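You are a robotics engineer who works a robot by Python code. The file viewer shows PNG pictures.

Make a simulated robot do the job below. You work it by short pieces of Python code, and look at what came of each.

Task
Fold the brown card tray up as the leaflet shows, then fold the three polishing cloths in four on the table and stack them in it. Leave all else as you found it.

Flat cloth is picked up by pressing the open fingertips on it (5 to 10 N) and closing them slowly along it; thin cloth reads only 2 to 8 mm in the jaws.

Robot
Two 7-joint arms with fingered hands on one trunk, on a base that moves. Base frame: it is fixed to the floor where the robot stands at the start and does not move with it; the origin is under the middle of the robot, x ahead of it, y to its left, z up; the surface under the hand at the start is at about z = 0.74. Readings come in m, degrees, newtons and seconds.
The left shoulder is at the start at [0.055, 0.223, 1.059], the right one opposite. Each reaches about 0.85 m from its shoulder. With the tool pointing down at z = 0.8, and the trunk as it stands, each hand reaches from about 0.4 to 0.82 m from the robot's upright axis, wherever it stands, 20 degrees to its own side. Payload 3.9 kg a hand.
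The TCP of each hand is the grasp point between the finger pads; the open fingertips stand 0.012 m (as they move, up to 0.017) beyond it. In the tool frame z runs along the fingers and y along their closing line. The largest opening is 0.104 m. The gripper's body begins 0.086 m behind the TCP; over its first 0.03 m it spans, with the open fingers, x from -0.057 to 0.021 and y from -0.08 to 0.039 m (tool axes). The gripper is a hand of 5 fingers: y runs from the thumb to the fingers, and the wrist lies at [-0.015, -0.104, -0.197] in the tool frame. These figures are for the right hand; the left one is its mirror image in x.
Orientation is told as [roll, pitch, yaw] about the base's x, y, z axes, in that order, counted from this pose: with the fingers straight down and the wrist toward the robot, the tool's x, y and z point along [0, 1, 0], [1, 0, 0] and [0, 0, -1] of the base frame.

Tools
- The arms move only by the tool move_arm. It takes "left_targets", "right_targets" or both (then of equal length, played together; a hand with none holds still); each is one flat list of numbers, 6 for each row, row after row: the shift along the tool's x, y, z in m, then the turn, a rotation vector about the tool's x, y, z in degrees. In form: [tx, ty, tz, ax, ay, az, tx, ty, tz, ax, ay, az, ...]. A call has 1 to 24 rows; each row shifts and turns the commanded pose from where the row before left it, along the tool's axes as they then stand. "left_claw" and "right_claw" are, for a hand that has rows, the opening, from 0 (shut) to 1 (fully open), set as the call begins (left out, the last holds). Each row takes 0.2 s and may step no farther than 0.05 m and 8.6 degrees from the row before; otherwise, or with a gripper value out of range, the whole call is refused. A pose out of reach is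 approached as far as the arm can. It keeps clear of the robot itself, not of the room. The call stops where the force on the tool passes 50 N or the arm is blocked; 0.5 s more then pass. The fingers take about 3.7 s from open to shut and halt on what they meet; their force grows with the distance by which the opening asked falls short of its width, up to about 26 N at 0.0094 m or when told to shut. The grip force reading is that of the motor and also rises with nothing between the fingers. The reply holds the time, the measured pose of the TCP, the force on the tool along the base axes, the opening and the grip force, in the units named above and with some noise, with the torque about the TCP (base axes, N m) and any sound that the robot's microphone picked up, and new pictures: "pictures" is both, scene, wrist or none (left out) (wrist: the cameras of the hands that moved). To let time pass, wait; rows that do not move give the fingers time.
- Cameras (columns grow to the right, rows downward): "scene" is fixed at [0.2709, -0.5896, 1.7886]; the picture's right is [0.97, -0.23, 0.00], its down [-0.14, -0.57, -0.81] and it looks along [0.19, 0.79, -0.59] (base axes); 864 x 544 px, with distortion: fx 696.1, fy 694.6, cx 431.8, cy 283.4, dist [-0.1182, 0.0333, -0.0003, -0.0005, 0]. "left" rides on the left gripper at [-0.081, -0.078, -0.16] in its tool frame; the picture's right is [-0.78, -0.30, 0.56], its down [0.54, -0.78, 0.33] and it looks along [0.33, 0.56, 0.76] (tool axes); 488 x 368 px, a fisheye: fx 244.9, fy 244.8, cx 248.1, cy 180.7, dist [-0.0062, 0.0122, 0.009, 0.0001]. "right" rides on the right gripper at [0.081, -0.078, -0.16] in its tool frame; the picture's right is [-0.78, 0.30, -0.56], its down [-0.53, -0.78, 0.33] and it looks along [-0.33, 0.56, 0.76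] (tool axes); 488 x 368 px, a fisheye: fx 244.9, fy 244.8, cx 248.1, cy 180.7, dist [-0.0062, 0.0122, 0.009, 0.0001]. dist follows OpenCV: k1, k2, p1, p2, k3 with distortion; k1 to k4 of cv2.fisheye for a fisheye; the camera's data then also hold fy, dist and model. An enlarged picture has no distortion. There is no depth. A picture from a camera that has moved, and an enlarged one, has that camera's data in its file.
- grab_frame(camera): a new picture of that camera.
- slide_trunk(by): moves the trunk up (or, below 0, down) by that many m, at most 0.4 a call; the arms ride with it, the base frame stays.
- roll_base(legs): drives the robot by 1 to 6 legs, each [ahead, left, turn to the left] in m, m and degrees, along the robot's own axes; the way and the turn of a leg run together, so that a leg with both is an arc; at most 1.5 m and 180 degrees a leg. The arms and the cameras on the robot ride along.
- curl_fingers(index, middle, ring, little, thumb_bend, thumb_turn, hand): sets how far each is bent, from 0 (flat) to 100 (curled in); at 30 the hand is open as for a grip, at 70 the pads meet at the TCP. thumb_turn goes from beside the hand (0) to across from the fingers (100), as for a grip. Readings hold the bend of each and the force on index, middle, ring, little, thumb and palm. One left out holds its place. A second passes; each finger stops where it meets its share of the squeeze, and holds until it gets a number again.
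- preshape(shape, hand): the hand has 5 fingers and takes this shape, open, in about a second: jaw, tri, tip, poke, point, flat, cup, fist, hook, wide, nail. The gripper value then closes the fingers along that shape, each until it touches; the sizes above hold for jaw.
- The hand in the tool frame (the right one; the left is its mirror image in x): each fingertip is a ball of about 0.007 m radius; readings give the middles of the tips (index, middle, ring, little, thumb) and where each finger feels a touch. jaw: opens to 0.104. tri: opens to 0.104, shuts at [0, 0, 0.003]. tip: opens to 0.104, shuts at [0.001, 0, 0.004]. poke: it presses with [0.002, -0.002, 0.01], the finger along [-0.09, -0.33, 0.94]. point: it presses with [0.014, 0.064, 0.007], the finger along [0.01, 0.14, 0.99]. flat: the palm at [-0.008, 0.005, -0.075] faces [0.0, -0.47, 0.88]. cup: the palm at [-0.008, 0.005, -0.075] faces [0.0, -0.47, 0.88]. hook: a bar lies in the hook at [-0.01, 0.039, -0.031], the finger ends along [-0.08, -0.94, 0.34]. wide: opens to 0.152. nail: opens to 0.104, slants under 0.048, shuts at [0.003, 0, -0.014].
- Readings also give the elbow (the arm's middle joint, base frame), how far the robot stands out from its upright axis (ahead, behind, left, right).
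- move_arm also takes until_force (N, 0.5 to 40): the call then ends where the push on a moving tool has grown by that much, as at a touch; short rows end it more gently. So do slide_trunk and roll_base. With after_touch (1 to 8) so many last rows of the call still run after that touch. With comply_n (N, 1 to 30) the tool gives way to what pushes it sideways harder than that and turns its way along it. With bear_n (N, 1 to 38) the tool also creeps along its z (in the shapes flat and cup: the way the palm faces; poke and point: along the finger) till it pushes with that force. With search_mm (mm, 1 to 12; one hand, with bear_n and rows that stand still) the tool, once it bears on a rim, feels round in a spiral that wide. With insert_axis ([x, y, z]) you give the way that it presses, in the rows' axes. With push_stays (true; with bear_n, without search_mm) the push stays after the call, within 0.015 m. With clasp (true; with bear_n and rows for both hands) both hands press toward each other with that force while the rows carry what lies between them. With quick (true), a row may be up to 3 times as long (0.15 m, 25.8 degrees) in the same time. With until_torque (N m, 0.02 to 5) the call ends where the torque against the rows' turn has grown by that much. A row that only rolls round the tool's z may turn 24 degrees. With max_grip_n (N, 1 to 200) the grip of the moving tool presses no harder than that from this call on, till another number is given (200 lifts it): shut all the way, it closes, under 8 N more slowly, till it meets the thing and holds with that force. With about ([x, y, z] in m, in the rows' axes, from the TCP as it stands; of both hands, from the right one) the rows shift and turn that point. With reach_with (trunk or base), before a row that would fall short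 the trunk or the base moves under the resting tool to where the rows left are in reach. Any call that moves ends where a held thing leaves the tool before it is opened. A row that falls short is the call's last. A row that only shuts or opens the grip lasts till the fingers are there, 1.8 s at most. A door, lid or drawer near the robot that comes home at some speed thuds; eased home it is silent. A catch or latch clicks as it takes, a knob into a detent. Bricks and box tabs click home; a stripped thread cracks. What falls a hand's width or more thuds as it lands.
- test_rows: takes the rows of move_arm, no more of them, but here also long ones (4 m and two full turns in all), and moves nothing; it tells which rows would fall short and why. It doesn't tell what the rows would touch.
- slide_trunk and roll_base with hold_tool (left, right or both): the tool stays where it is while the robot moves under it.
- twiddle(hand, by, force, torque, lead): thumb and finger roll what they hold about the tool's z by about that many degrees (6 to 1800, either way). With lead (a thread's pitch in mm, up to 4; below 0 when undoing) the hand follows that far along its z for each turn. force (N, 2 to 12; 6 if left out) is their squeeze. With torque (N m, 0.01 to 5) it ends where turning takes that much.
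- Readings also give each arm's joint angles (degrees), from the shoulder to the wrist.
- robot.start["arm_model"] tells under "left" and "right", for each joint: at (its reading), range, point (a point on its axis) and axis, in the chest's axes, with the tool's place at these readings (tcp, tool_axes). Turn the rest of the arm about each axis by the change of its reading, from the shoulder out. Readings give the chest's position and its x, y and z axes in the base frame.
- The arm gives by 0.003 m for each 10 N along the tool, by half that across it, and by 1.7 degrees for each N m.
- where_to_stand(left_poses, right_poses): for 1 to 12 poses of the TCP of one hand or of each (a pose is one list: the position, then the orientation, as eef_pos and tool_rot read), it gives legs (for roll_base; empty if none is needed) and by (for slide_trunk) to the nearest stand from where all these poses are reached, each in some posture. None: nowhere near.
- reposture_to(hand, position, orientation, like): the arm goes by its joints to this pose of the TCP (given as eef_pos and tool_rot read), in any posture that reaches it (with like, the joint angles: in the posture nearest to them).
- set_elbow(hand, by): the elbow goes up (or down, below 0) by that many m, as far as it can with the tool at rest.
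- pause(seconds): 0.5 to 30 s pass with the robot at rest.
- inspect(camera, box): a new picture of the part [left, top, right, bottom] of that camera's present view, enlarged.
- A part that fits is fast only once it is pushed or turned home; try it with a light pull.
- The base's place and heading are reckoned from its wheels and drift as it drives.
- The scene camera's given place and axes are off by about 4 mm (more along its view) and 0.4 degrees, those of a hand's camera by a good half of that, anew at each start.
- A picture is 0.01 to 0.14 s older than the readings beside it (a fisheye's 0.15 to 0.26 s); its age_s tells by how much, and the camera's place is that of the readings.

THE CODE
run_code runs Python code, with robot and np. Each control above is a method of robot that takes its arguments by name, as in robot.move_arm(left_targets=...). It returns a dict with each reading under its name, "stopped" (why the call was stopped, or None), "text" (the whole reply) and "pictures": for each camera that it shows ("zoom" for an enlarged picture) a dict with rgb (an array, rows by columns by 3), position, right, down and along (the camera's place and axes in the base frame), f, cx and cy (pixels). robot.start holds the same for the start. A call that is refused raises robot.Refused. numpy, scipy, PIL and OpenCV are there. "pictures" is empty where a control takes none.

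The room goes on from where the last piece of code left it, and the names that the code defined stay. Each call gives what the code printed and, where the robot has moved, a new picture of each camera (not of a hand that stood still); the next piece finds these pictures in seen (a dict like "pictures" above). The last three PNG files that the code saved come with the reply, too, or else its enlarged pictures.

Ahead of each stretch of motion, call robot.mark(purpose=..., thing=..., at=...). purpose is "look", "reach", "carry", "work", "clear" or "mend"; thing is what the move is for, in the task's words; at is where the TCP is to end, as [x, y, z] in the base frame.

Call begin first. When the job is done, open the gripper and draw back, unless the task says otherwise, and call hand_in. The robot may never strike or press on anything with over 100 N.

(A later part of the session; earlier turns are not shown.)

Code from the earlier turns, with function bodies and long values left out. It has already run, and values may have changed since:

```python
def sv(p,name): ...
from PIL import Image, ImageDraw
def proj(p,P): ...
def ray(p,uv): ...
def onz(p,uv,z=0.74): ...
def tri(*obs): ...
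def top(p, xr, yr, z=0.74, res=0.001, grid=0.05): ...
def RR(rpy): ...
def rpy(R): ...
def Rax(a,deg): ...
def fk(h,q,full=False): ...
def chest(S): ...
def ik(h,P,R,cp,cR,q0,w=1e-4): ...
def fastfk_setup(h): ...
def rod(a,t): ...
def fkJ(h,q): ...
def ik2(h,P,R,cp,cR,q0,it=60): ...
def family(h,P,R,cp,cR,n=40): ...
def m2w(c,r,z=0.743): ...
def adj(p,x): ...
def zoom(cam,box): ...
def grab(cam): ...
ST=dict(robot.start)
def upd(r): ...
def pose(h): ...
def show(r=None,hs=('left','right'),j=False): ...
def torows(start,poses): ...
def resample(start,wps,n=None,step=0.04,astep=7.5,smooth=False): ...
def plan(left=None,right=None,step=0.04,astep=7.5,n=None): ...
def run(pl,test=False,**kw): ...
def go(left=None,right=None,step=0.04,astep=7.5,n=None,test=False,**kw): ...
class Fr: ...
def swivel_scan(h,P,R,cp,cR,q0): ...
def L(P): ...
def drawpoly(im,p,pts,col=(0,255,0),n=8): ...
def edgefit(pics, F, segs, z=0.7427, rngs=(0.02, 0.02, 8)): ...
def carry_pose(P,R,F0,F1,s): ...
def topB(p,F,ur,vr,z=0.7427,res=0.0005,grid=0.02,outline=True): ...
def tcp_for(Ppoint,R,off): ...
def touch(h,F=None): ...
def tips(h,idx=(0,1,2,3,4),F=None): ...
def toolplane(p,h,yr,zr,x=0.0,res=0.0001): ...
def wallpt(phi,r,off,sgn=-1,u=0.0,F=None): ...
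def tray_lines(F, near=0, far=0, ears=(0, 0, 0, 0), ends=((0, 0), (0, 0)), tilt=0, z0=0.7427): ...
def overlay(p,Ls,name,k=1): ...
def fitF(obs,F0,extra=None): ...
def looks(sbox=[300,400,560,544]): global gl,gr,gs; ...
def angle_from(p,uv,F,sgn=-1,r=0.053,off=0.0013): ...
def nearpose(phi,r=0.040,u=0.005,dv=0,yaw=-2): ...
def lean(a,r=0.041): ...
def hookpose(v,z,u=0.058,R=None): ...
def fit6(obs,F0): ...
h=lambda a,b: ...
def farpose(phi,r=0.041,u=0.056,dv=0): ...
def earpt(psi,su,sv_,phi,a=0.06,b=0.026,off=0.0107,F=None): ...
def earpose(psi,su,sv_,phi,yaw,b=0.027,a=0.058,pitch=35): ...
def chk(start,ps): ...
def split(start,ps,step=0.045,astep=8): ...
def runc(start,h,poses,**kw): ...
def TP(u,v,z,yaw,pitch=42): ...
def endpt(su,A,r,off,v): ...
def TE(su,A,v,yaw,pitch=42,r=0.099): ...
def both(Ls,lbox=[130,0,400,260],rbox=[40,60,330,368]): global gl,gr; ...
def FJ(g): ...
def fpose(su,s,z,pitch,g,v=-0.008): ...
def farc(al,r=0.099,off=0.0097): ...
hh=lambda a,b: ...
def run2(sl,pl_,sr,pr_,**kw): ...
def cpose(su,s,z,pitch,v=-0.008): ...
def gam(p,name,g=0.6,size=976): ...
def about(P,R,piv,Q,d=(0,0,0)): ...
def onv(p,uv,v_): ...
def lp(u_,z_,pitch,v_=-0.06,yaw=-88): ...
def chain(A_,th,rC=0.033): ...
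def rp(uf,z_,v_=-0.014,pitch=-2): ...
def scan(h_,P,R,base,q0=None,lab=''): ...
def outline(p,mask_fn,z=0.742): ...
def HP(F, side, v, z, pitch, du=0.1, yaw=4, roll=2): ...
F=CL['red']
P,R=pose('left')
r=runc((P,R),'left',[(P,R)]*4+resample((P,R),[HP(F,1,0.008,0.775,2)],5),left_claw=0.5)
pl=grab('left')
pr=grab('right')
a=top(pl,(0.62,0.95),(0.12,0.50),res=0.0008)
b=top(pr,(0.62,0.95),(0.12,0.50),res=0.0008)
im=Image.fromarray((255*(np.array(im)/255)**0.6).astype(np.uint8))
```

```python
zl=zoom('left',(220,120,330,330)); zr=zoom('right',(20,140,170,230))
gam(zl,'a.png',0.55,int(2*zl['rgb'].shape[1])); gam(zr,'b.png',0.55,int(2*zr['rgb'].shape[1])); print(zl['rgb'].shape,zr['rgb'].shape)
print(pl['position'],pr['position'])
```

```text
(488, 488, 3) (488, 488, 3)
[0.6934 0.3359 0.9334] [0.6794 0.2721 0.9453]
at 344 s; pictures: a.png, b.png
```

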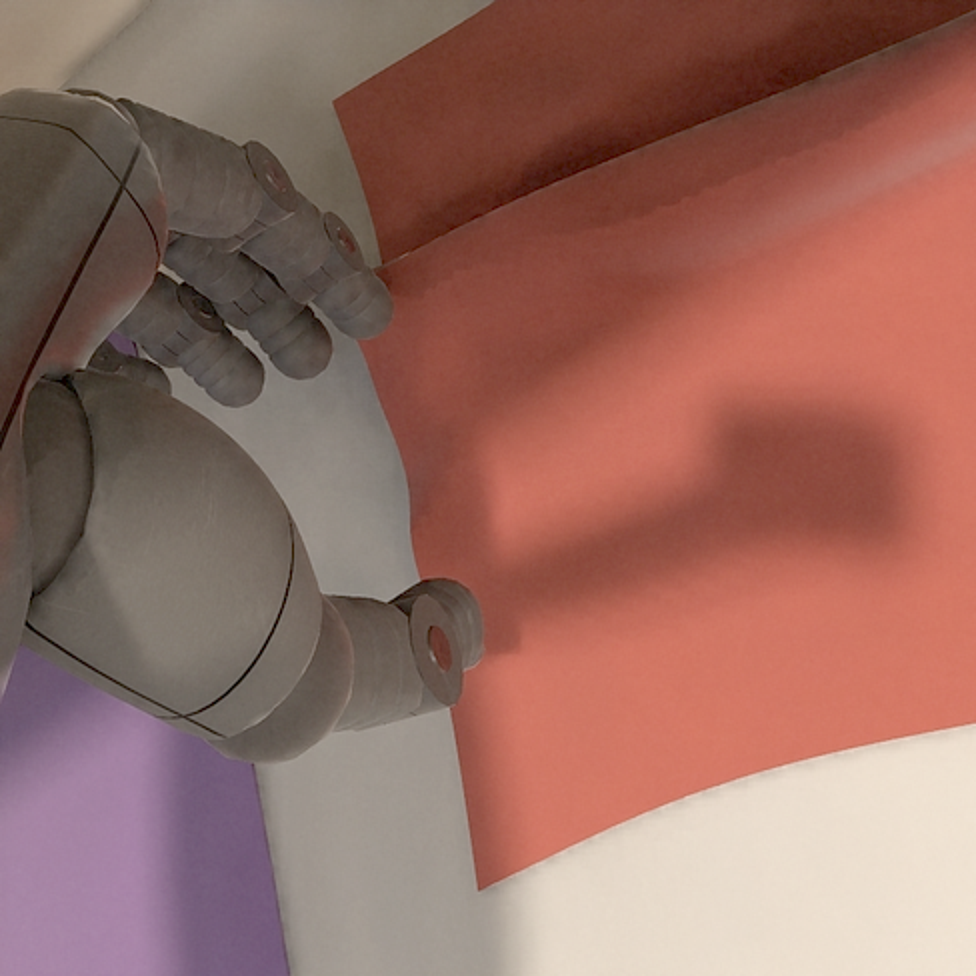

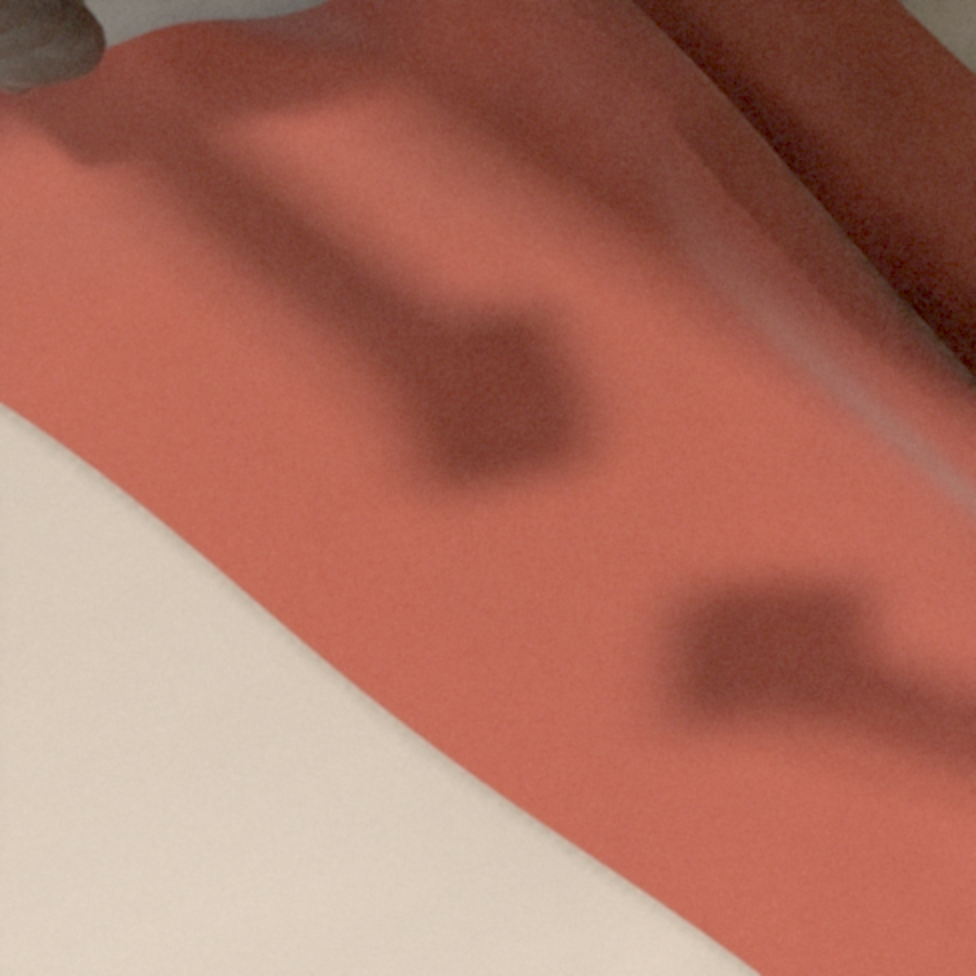

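```python
zr=zoom('right',(0,50,150,170)); gam(zr,'b.png',0.55,976)
ptsL=[(479,888),(467,800),(455,715),(415,570),(410,520),(405,470),(392,425),(375,375),(361,342),(381,262),(372,200),(350,145),(334,102)]
print(zr['rgb'].shape)
im=zr['rgb'].astype(float); im=Image.fromarray(np.clip(255*(im/255)**0.55,0,255).astype(np.uint8)).resize((976,976)); d=ImageDraw.Draw(im)
for i,uv in enumerate(ptsL):
    for z in (0.742,0.752,0.762,0.772):
        X=onz(zl,hh(*uv),z); q=proj(zr,X)*2+0.5
        d.ellipse([q[0]-2,q[1]-2,q[0]+2,q[1]+2],fill={0.742:'blue',0.752:'green',0.762:'yellow',0.772:'white'}[z])
    d.text((q[0]+4,q[1]),str(i),fill='cyan')
    print(i,onz(zl,hh(*uv),0.742).round(3),onz(zl,hh(*uv),0.762).round(3))
im.save('b.png')
```

```text
(488, 488, 3)
0 [0.705 0.436 0.742] [0.704 0.425 0.762]
1 [0.719 0.433 0.742] [0.716 0.422 0.762]
2 [0.734 0.429 0.742] [0.729 0.419 0.762]
3 [0.763 0.427 0.742] [0.756 0.417 0.762]
4 [0.774 0.424 0.742] [0.765 0.415 0.762]
5 [0.785 0.421 0.742] [0.775 0.412 0.762]
6 [0.796 0.42  0.742] [0.785 0.411 0.762]
7 [0.81  0.42  0.742] [0.798 0.411 0.762]
8 [0.82  0.42  0.742] [0.807 0.412 0.762]
9 [0.837 0.407 0.742] [0.822 0.4   0.762]
10 [0.856 0.403 0.742] [0.839 0.396 0.762]
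11 [0.877 0.403 0.742] [0.858 0.396 0.762]
12 [0.894 0.402 0.742] [0.873 0.395 0.762]
at 344 s; pictures: b.png
```

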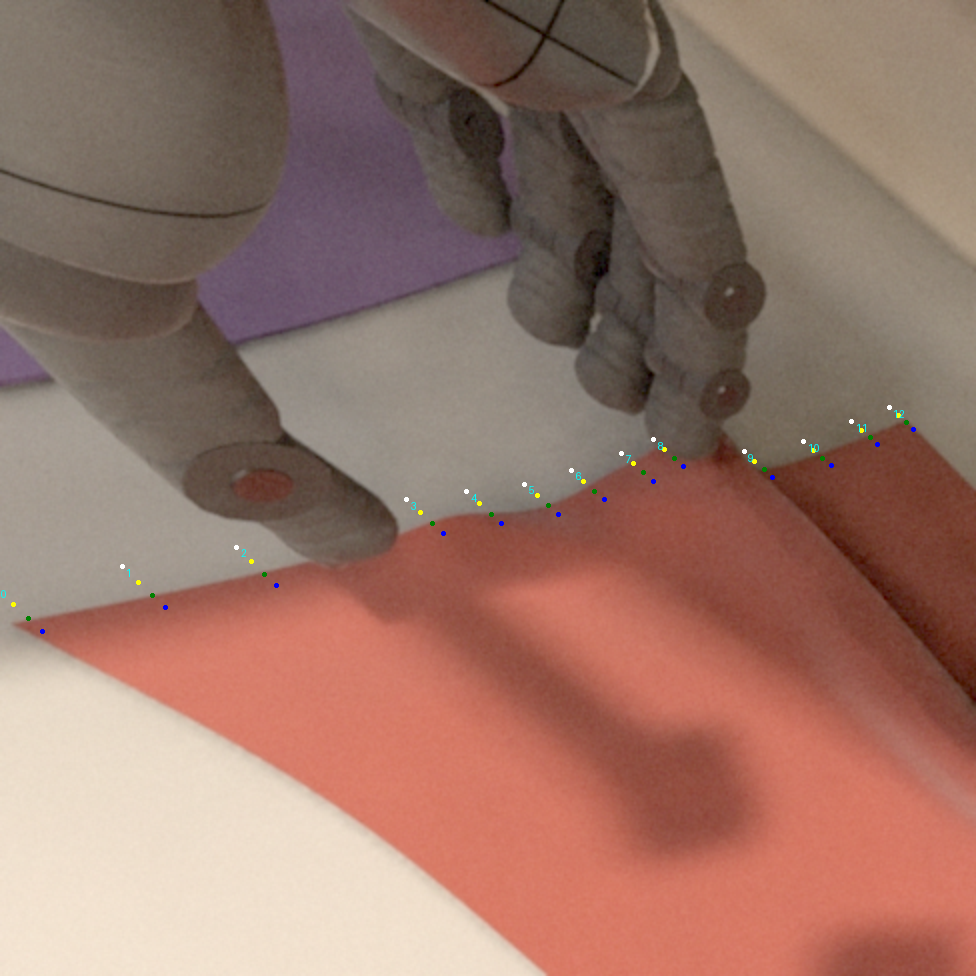

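```python
RL=Fr((0,0),-7).R(0,1.5,-5)
robot.mark(purpose='mend',thing='red polishing cloth (pinch on the middle line)',at=[0.808,0.392,0.7565])
r=go(left=[((0.783,0.408,0.786),pose('left')[1]),((0.806,0.394,0.786),RL),((0.808,0.392,0.7565),RL)],n=6,left_claw=0.45)
show(r)
gam(zoom('right',(0,50,150,170)),'b.png',0.55,800)
```

```text
> left joints allow a turn about the tool's z of: [40.0, -70.0]
left t 345.5 [0.809, 0.3918, 0.7563] [-5.3, -1.3, -6.6] F [-0.4, -0.2, -0.4] gap 0.0468 ff [0.0, 0.1, 0.0, 0.0, 0.0, 0.0]
right t 345.5 [0.7741, 0.208, 0.7883] [2.1, -2.9, 6.9] F [0.0, 0.3, -0.3] gap 0.0 ff [0.0, 0.0, 0.0, 0.0, 0.0, 0.0]
at 345 s; pictures: scene, left, b.png
```

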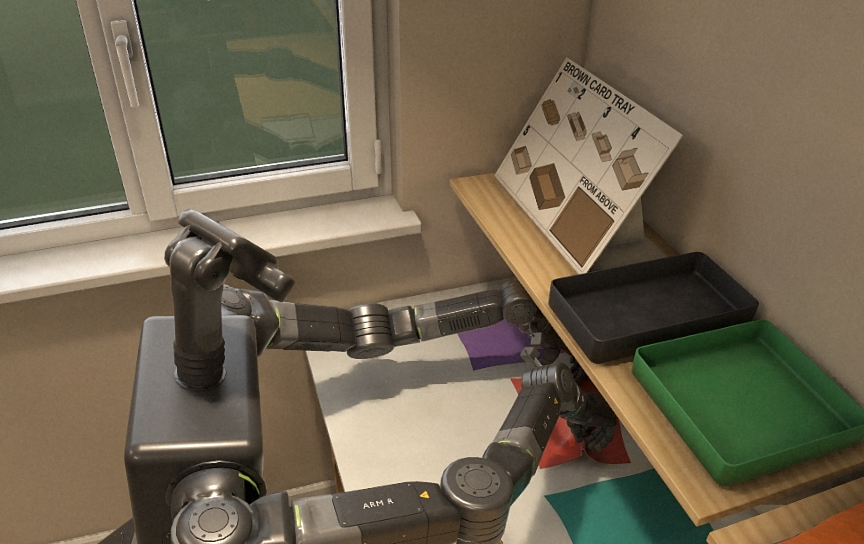

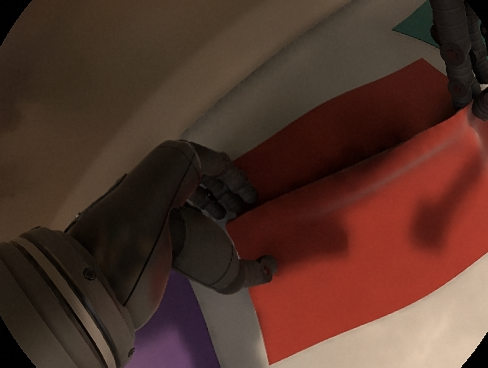

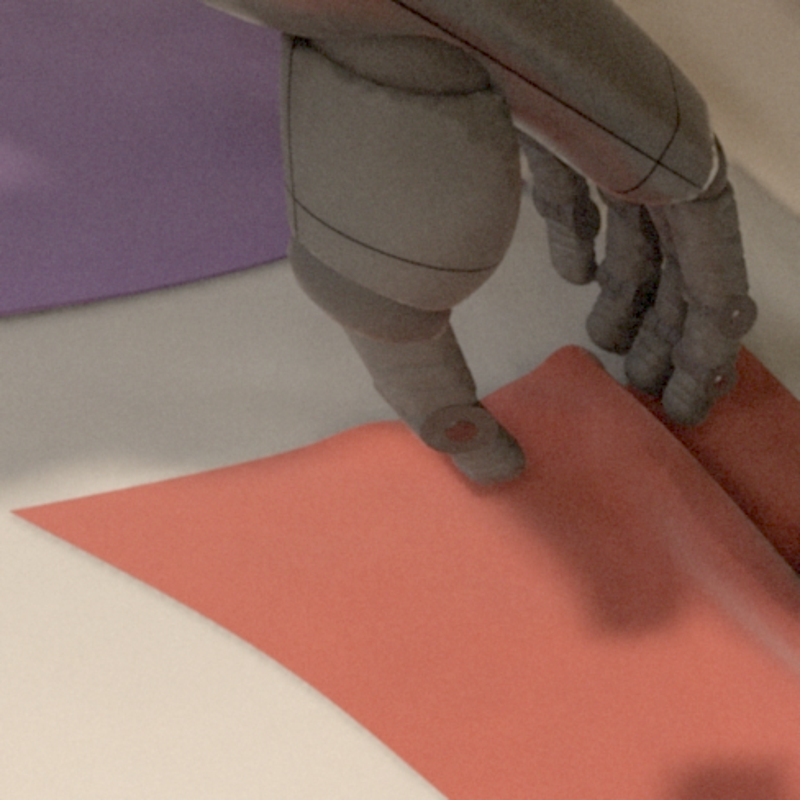

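```python
P,R=np.array([0.808,0.392,0.7565]),RL
r=runc((P,R),'left',[(P,R)]*10,left_claw=0.0)
show(r,('left',)); print(ST['left_fingertips'])
gam(zoom('right',(0,50,150,170)),'a.png',0.55,700)
robot.mark(purpose='work',thing='red polishing cloth (first fold)',at=[0.775,0.396,0.79])
r=runc((P,R),'left',resample((P,R),[((0.803,0.393,0.775),RL),((0.775,0.398,0.79),Fr((0,0),-3).R(0,3,-5))],4))
show(r); print(ST['left_fingertips'])
pl=grab('left'); pr=grab('right')
def two(xr,yr,z=0.742,res=0.0008,name='t.png',g=0.6):
    a=top(grab('left'),xr,yr,z,res=res); b=top(grab('right'),xr,yr,z,res=res)
    im=Image.new('RGB',(a.width*2,a.height)); im.paste(a,(0,0)); im.paste(b,(a.width,0)); Image.fromarray((255*(np.array(im)/255)**g).astype(np.uint8)).save(name)
two((0.62,0.95),(0.12,0.50))
gam(zoom('right',(0,20,200,190)),'b.png',0.55,700)
```

```text
> left joints allow a turn about the tool's z of: [40.0, -70.0]
left t 349.8 [0.8088, 0.3918, 0.7569] [-5.3, -1.3, -6.5] F [-0.1, -0.4, 0.9] gap 0.0 ff [0.0, 0.1, 0.0, 0.1, 0.0, 0.0]
[[-0.0059, 0.0035, 0.0038], [0.0105, 0.0019, 0.0054], [0.0275, -0.0001, 0.0002], [0.0418, 0.0024, -0.0126], [0.0003, -0.0082, 0.0043]]
  > left joints allow a turn about the tool's z of: [60.0, -90.0]
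left t 351.1 [0.7759, 0.3982, 0.7902] [-5.2, -3.1, -2.6] F [-0.1, -0.6, -0.5] gap 0.0 ff [0.0, 0.0, 0.0, 0.0, 0.0, 0.0]
right t 351.1 [0.7742, 0.208, 0.7885] [2.1, -2.9, 6.9] F [-0.1, 1.0, 0.1] gap 0.0 ff [0.0, 0.1, 0.0, 0.1, 0.0, 0.0]
[[-0.0059, 0.0035, 0.0038], [0.0105, 0.0019, 0.0054], [0.0275, -0.0001, 0.0002], [0.0418, 0.0024, -0.0126], [0.0003, -0.0082, 0.0043]]
at 351 s; pictures: scene, left, a.png, t.png, b.png
```

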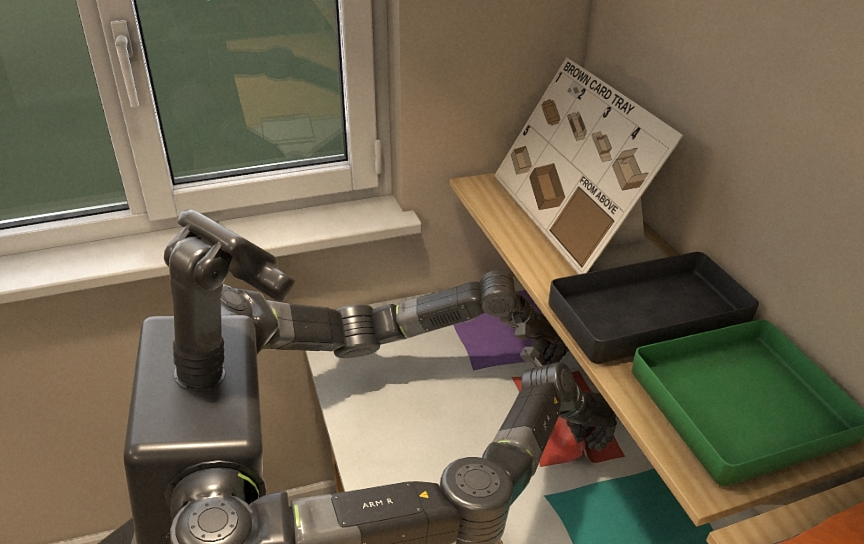

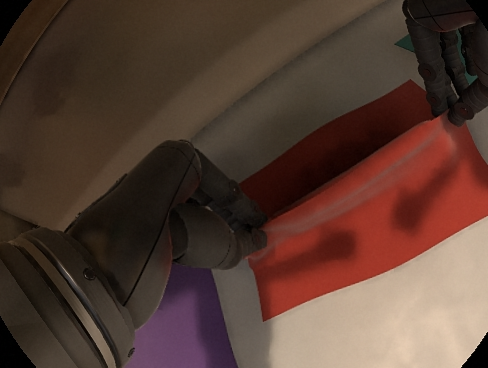

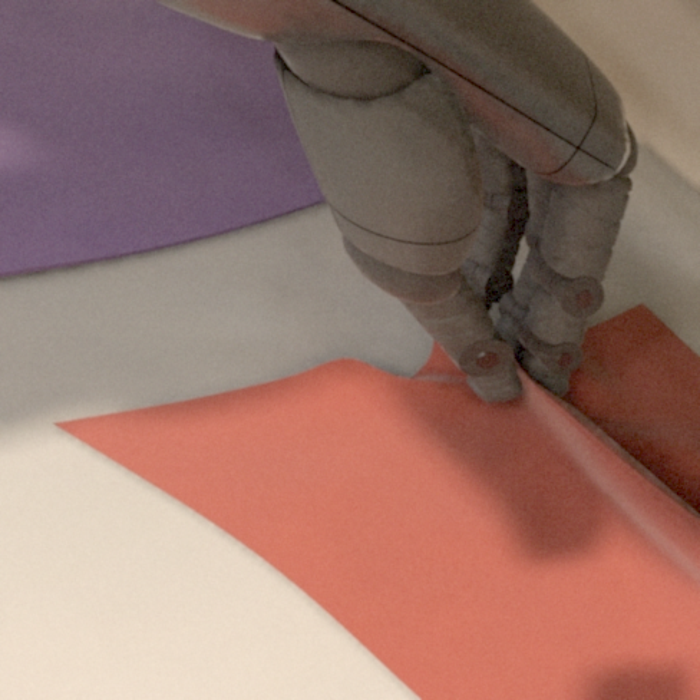

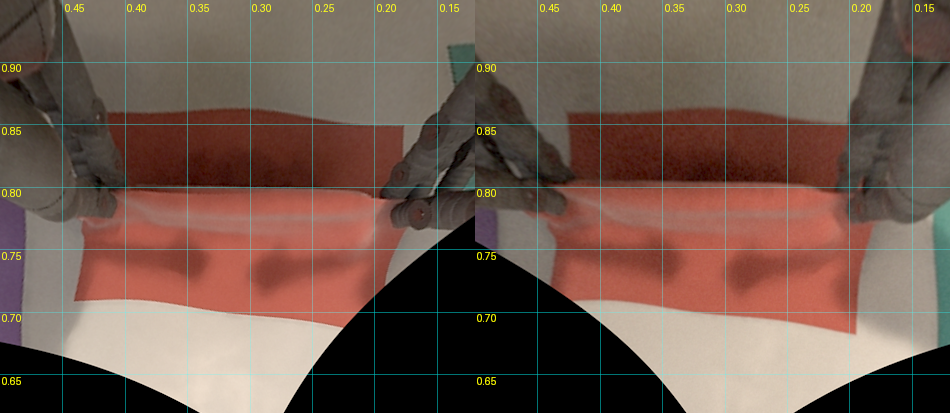

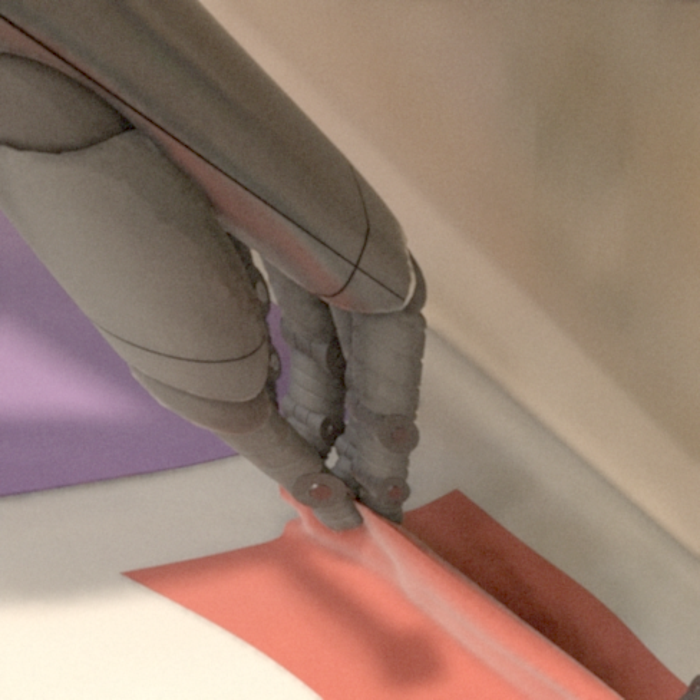

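```python
G0=Fr((0,0),0)
def LP(x,z,p,y=0.398): return (np.array([x,y,z]),G0.R(-4,p,-4))
def RP(x,z,p,y=0.208): return (np.array([x,y,z]),G0.R(5,p,3))
W=[(0.735,0.805,10),(0.695,0.845,18),(0.675,0.882,20)]
robot.mark(purpose='work',thing='red polishing cloth (first fold)',at=list(LP(*W[-1])[0]))
go(left=[LP(*w) for w in W],right=[RP(*w) for w in W],n=8,test=True)
r=go(left=[LP(*w) for w in W],right=[RP(*w) for w in W],n=8)
show(r,j=True)
gam(zoom('scene',(400,280,640,500)),'a.png',0.7,900)
```

```text
8 rows; test: every row is in reach
left fingertips at the last pose, as now bent (base frame): [[0.68, 0.392, 0.879], [0.679, 0.409, 0.878], [0.677, 0.425, 0.881], [0.677, 0.441, 0.892], [0.669, 0.399, 0.876]]
right fingertips at the last pose, as now bent (base frame): [[0.676, 0.215, 0.879], [0.679, 0.197, 0.877], [0.677, 0.181, 0.88], [0.676, 0.165, 0.892], [0.664, 0.208, 0.875]]
  > left joints allow a turn about the tool's z of: [200.0, -110.0]
  > right joints allow a turn about the tool's z of: [130.0, -60.0]
left t 353.4 [0.675, 0.3985, 0.8818] [-3.8, -19.6, -4.0] F [-0.1, -0.2, -0.4] gap 0.0 ff [0.0, 0.0, 0.0, 0.1, 0.0, 0.0] q [44.1, 38.2, -18.3, 113.6, 31.6, -76.1, 27.9] el [0.305, 0.572, 0.857]
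right t 353.4 [0.6742, 0.2079, 0.8814] [2.8, -19.8, 4.7] F [0.0, 0.6, 0.3] gap 0.0 ff [0.0, 0.1, 0.0, 0.1, 0.1, 0.0] q [100.5, 13.2, -96.6, 97.7, 33.1, -75.4, 91.3] el [0.459, -0.129, 1.066]
at 354 s; pictures: scene, right, left, a.png
```

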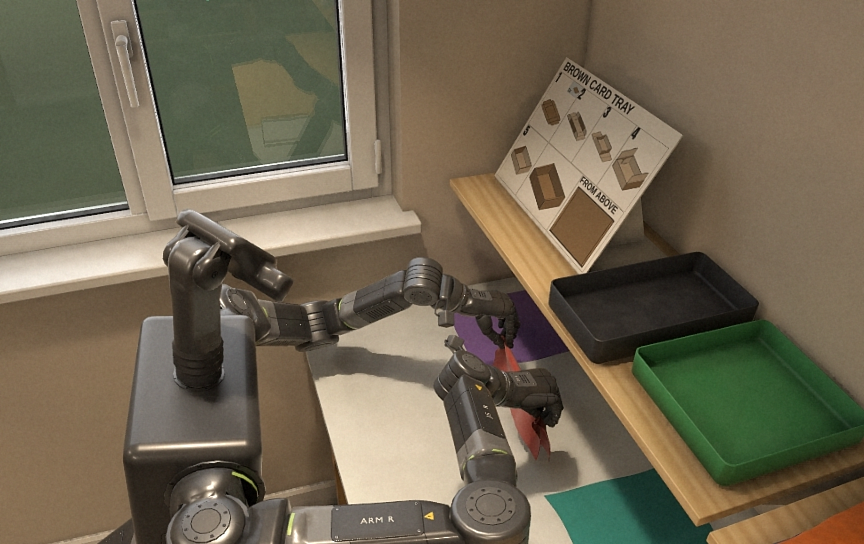

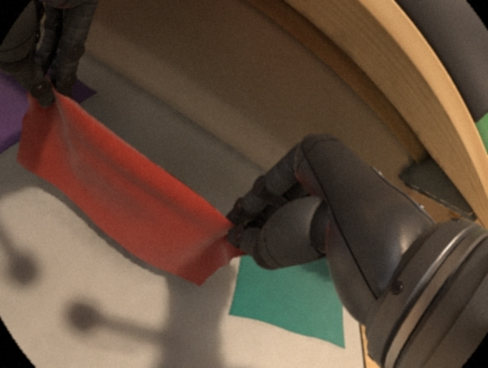

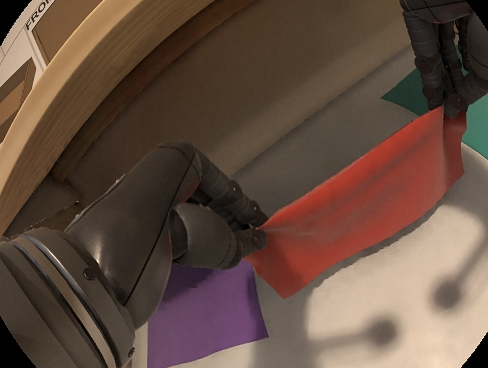

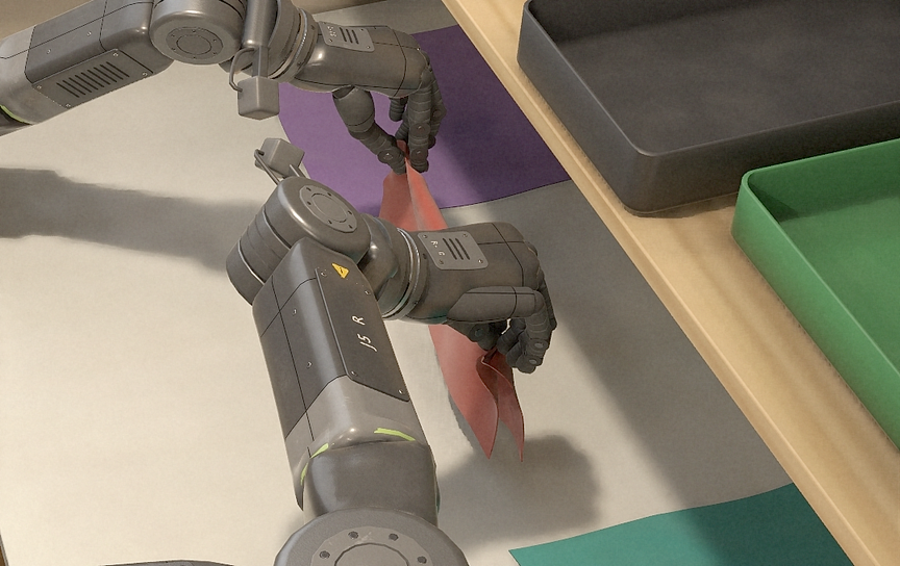

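```python
pl=grab('left'); pr=grab('right'); ps=zoom('scene',(400,280,640,500))
print(tri((pl,(283,298)),(pr,(17,160))), tri((pl,(464,173)),(pr,(199,285))))
k=ps['rgb'].shape[1]/900
print(tri((ps,(488*k,457*k)),(pr,(199,285))))
for uv in ((488,457),(522,460)):
    o,d=ray(ps,(uv[0]*k,uv[1]*k)); t=(0.185-o[1])/d[1]; print(o+t*d)
gam(zoom('left',(230,200,370,320)),'a.png',0.6,700); gam(zoom('right',(0,70,120,200)),'b.png',0.6,700)
```

```text
(array([0.6549, 0.4313, 0.7837]), [np.float64(0.0009777176755696175), np.float64(0.0009777176755694876)]) (array([0.6638, 0.1926, 0.7775]), [np.float64(0.0002644966330094884), np.float64(0.0002644966330093467)])
(array([0.6683, 0.19  , 0.77  ]), [np.float64(0.00011141785389981969), np.float64(0.0001114178538997434)])
[0.6658 0.185  0.7767]
[0.6935 0.185  0.7655]
at 355 s; pictures: a.png, b.png
```

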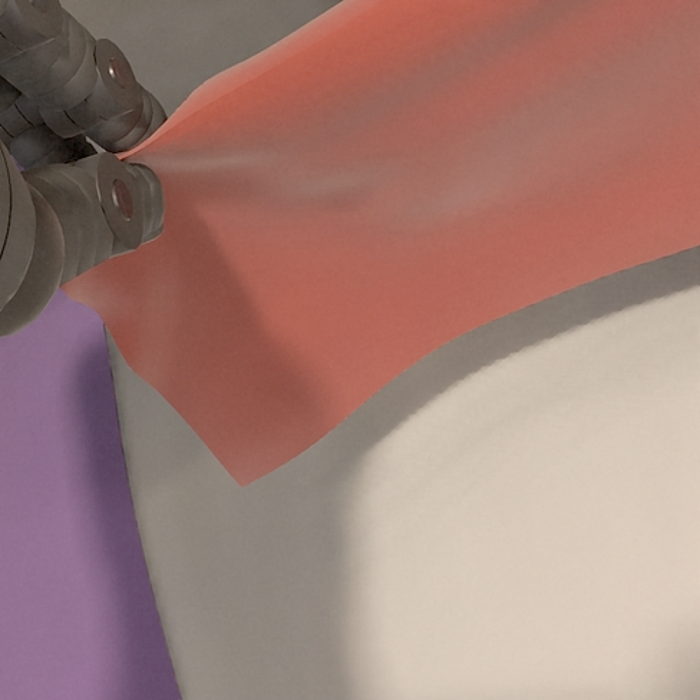

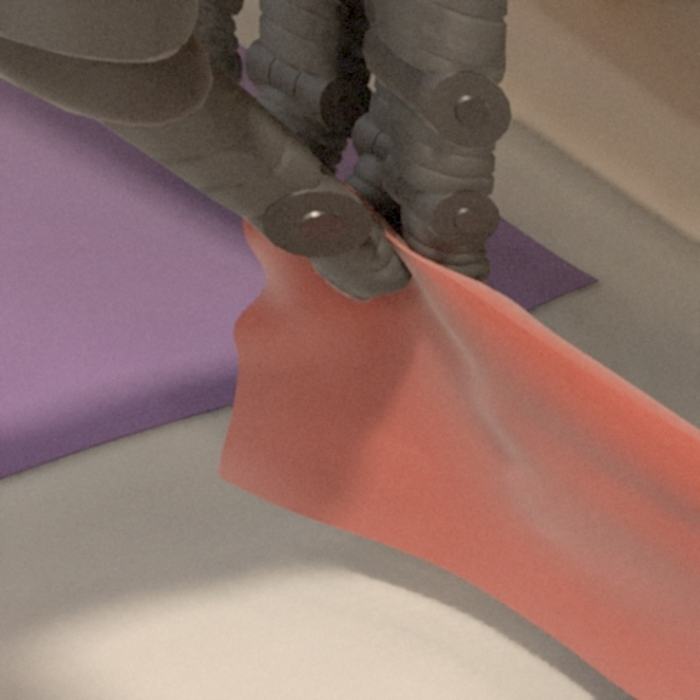

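```python
W=[(0.655,0.852,21),(0.615,0.818,23),(0.575,0.787,25),(0.545,0.768,25),(0.533,0.763,25)]
robot.mark(purpose='work',thing='red polishing cloth (first fold)',at=list(LP(*W[-1])[0]))
t=go(left=[LP(*w) for w in W],right=[RP(*w) for w in W],n=12,test=True)
if 'every row' in t['text']:
    r=go(left=[LP(*w) for w in W],right=[RP(*w) for w in W],n=12)
    show(r,j=True)
    two((0.45,0.75),(0.12,0.50))
    gam(zoom('scene',(340,320,580,520)),'a.png',0.7,900)
```

```text
12 rows; test: every row is in reach
left fingertips at the last pose, as now bent (base frame): [[0.538, 0.391, 0.76], [0.538, 0.408, 0.758], [0.536, 0.425, 0.761], [0.534, 0.441, 0.772], [0.528, 0.399, 0.756]]
right fingertips at the last pose, as now bent (base frame): [[0.536, 0.216, 0.76], [0.537, 0.198, 0.758], [0.537, 0.181, 0.761], [0.535, 0.165, 0.773], [0.527, 0.208, 0.756]]
  > left joints allow a turn about the tool's z of: [40.0, -80.0]
  > right joints allow a turn about the tool's z of: [30.0, -180.0]
left t 357.6 [0.5329, 0.3976, 0.763] [-4.0, -25.1, -3.9] F [0.2, 0.1, 0.0] gap 0.0 ff [0.0, 0.0, 0.0, 0.0, 0.0, 0.0] q [-2.5, 41.7, -6.7, 134.9, 11.4, -53.4, 36.3] el [0.109, 0.591, 0.814]
right t 357.6 [0.5337, 0.2083, 0.7624] [3.1, -25.2, 5.2] F [-0.3, 0.7, 0.4] gap 0.0 ff [0.0, 0.0, 0.1, 0.0, 0.1, 0.1] q [85.5, 10.1, -110.9, 117.2, 7.3, -95.6, 112.0] el [0.451, -0.112, 0.976]
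at 358 s; pictures: scene, right, left, t.png, a.png
```

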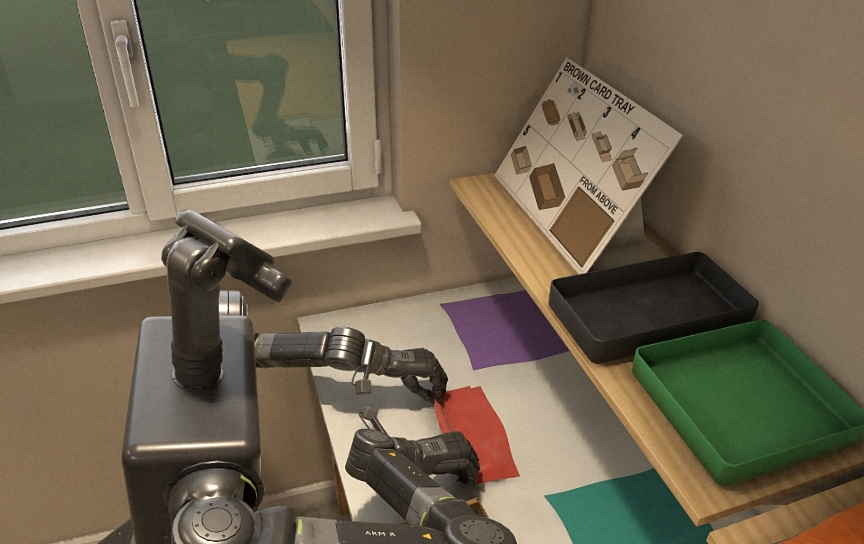

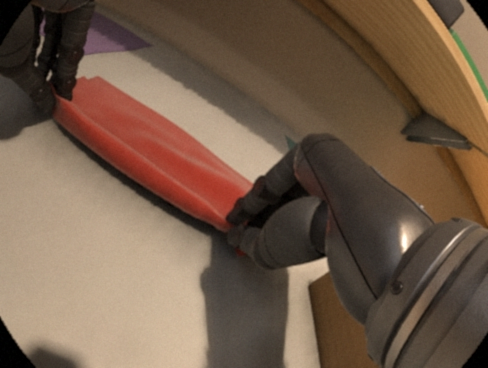

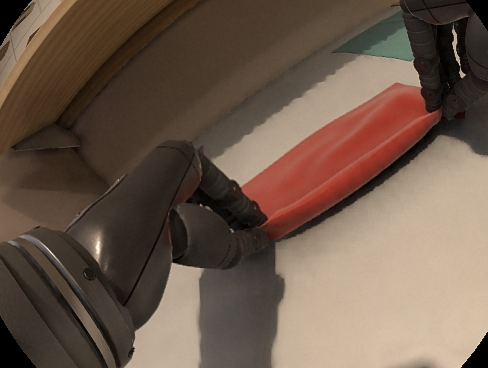

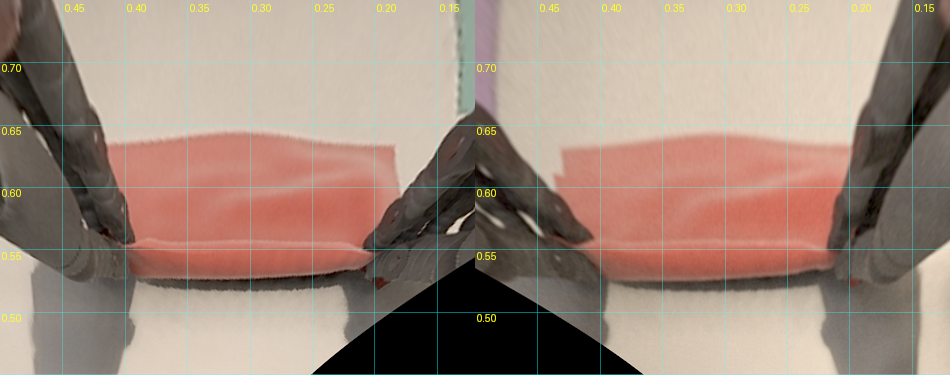

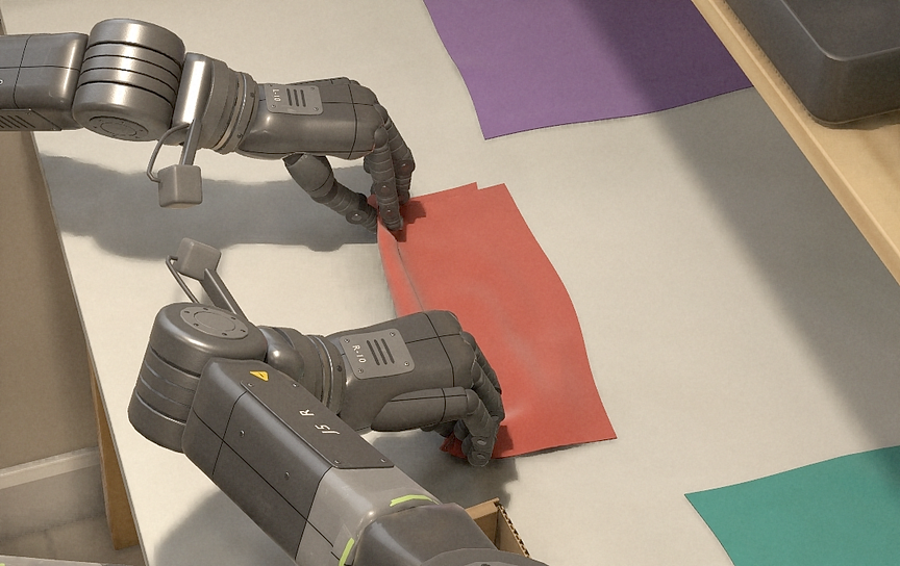

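```python
robot.mark(purpose='clear',thing='red polishing cloth (first fold)',at=list(LP(0.495,0.80,15)[0]))
W=[(0.530,0.763,24),(0.523,0.763,22),(0.515,0.763,20),(0.507,0.763,18),(0.499,0.763,16),(0.491,0.764,15),(0.485,0.768,15),(0.485,0.785,15),(0.49,0.805,15)]
sl=LP(0.533,0.763,25); sr=RP(0.533,0.763,25)
t=robot.test_rows(left_targets=torows(sl,[LP(*w) for w in W]),right_targets=torows(sr,[RP(*w) for w in W])); print(t['text'])
if 'every row' in t['text']:
    r=run2(sl,[LP(*w) for w in W],sr,[RP(*w) for w in W],left_claw=0.35,right_claw=0.35)
    show(r,j=True)
    two((0.45,0.75),(0.12,0.50))
    gam(zoom('scene',(340,320,580,520)),'a.png',0.7,900)
```

```text
left hand would fall short: row 9 (row 9: joint 4 at its end (1 is at the shoulder); short by 0.011 m and 0.0 degrees; the last pose is in reach with the trunk moved by 0.05 m; with reach_with the robot looks for a place from which the rows are in reach)
left fingertips at the last pose, as now bent (base frame): [[0.495, 0.391, 0.802], [0.494, 0.408, 0.799], [0.493, 0.425, 0.803], [0.493, 0.441, 0.814], [0.484, 0.399, 0.799]]
right fingertips at the last pose, as now bent (base frame): [[0.492, 0.216, 0.801], [0.493, 0.198, 0.8], [0.494, 0.18, 0.803], [0.494, 0.165, 0.815], [0.483, 0.208, 0.799]]
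at 358 s; pictures: scene
```

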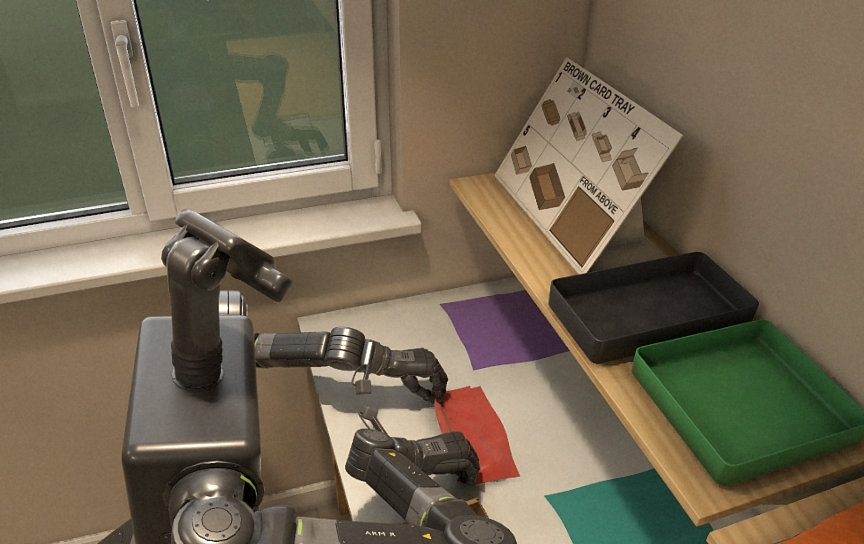

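```python
W=[(0.530,0.763,24),(0.523,0.763,22),(0.515,0.763,20),(0.507,0.763,18),(0.499,0.763,16),(0.492,0.764,14),(0.488,0.770,13),(0.495,0.788,12),(0.515,0.805,12)]
robot.mark(purpose='clear',thing='red polishing cloth (first fold)',at=list(LP(*W[-1])[0]))
t=robot.test_rows(left_targets=torows(sl,[LP(*w) for w in W]),right_targets=torows(sr,[RP(*w) for w in W])); print(t['text'][:200])
if 'every row' in t['text']:
    r=run2(sl,[LP(*w) for w in W],sr,[RP(*w) for w in W],left_claw=0.35,right_claw=0.35)
    show(r,j=True)
    two((0.45,0.75),(0.12,0.50))
    gam(zoom('scene',(340,320,580,520)),'a.png',0.7,900)
```

```text
every row is in reach
left fingertips at the last pose, as now bent (base frame): [[0.519, 0.391, 0.802], [0.519, 0.408, 0.799], [0.518, 0.425, 0.803], [0.518, 0.441, 0.814], [0.508, 0.399, 0.799]]
ri
  > left joints allow a turn about the tool's z of: [240.0, -40.0]
  > right joints allow a turn about the tool's z of: [70.0, -80.0]
left t 359.9 [0.5147, 0.3983, 0.8045] [-4.2, -11.9, -4.0] F [0.0, 0.1, -0.7] gap 0.037 ff [0.0, 0.1, 0.1, 0.1, 0.1, 0.0] q [12.3, 48.3, -7.6, 139.4, 30.2, -77.5, 38.3] el [0.171, 0.617, 0.84]
right t 359.9 [0.5152, 0.2077, 0.8042] [3.2, -12.2, 5.2] F [-0.4, 0.1, 0.3] gap 0.0376 ff [0.1, 0.0, 0.1, 0.0, 0.0, 0.0] q [89.6, 12.2, -98.7, 120.7, 28.1, -95.2, 104.6] el [0.455, -0.123, 1.003]
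at 360 s; pictures: scene, right, left, t.png, a.png
```

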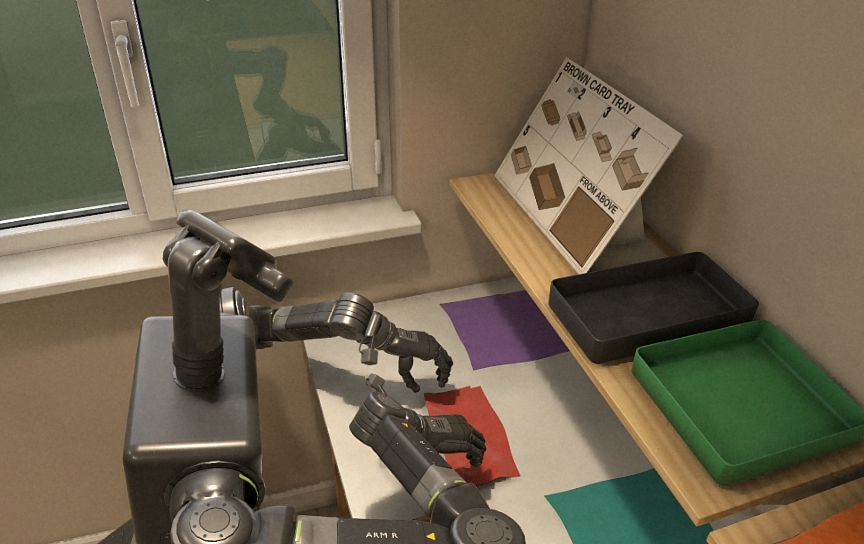

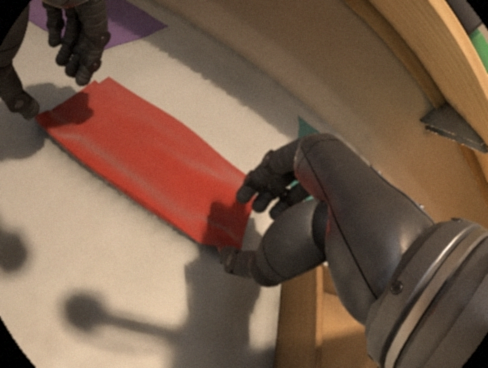

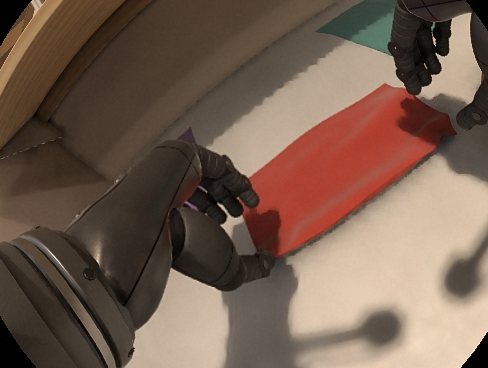

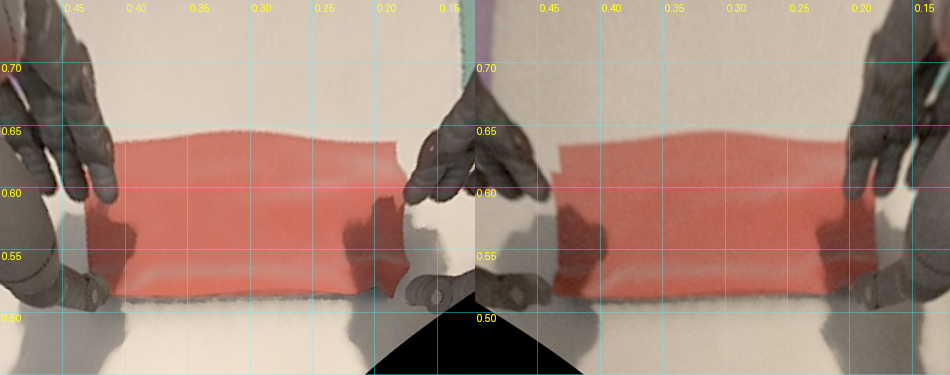

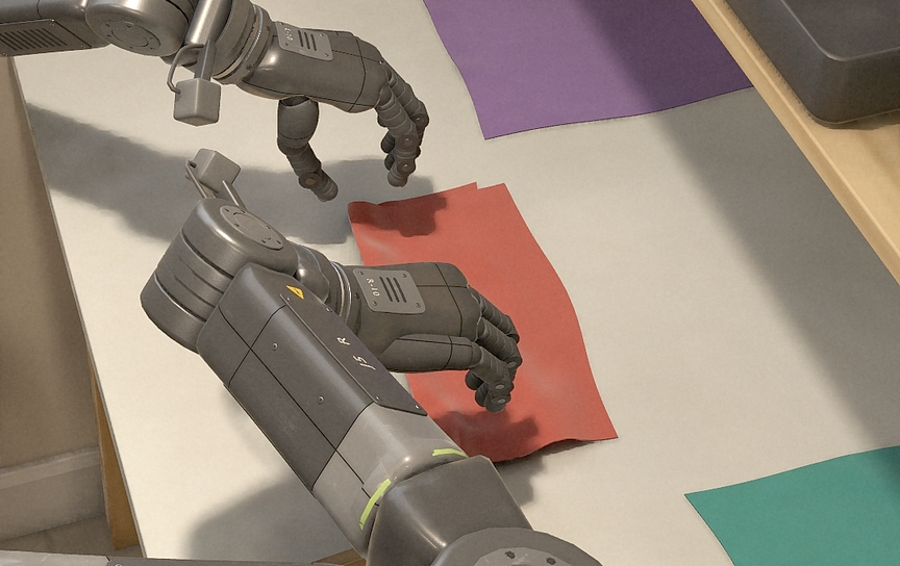

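```python
gam(zoom('scene',(450,430,540,500)),'a.png',0.6,900)
gam(zoom('left',(360,70,480,170)),'b.png',0.6,800)
gam(zoom('right',(170,160,290,280)),'c.png',0.6,800)
```

```text
at 360 s; pictures: a.png, b.png, c.png
```

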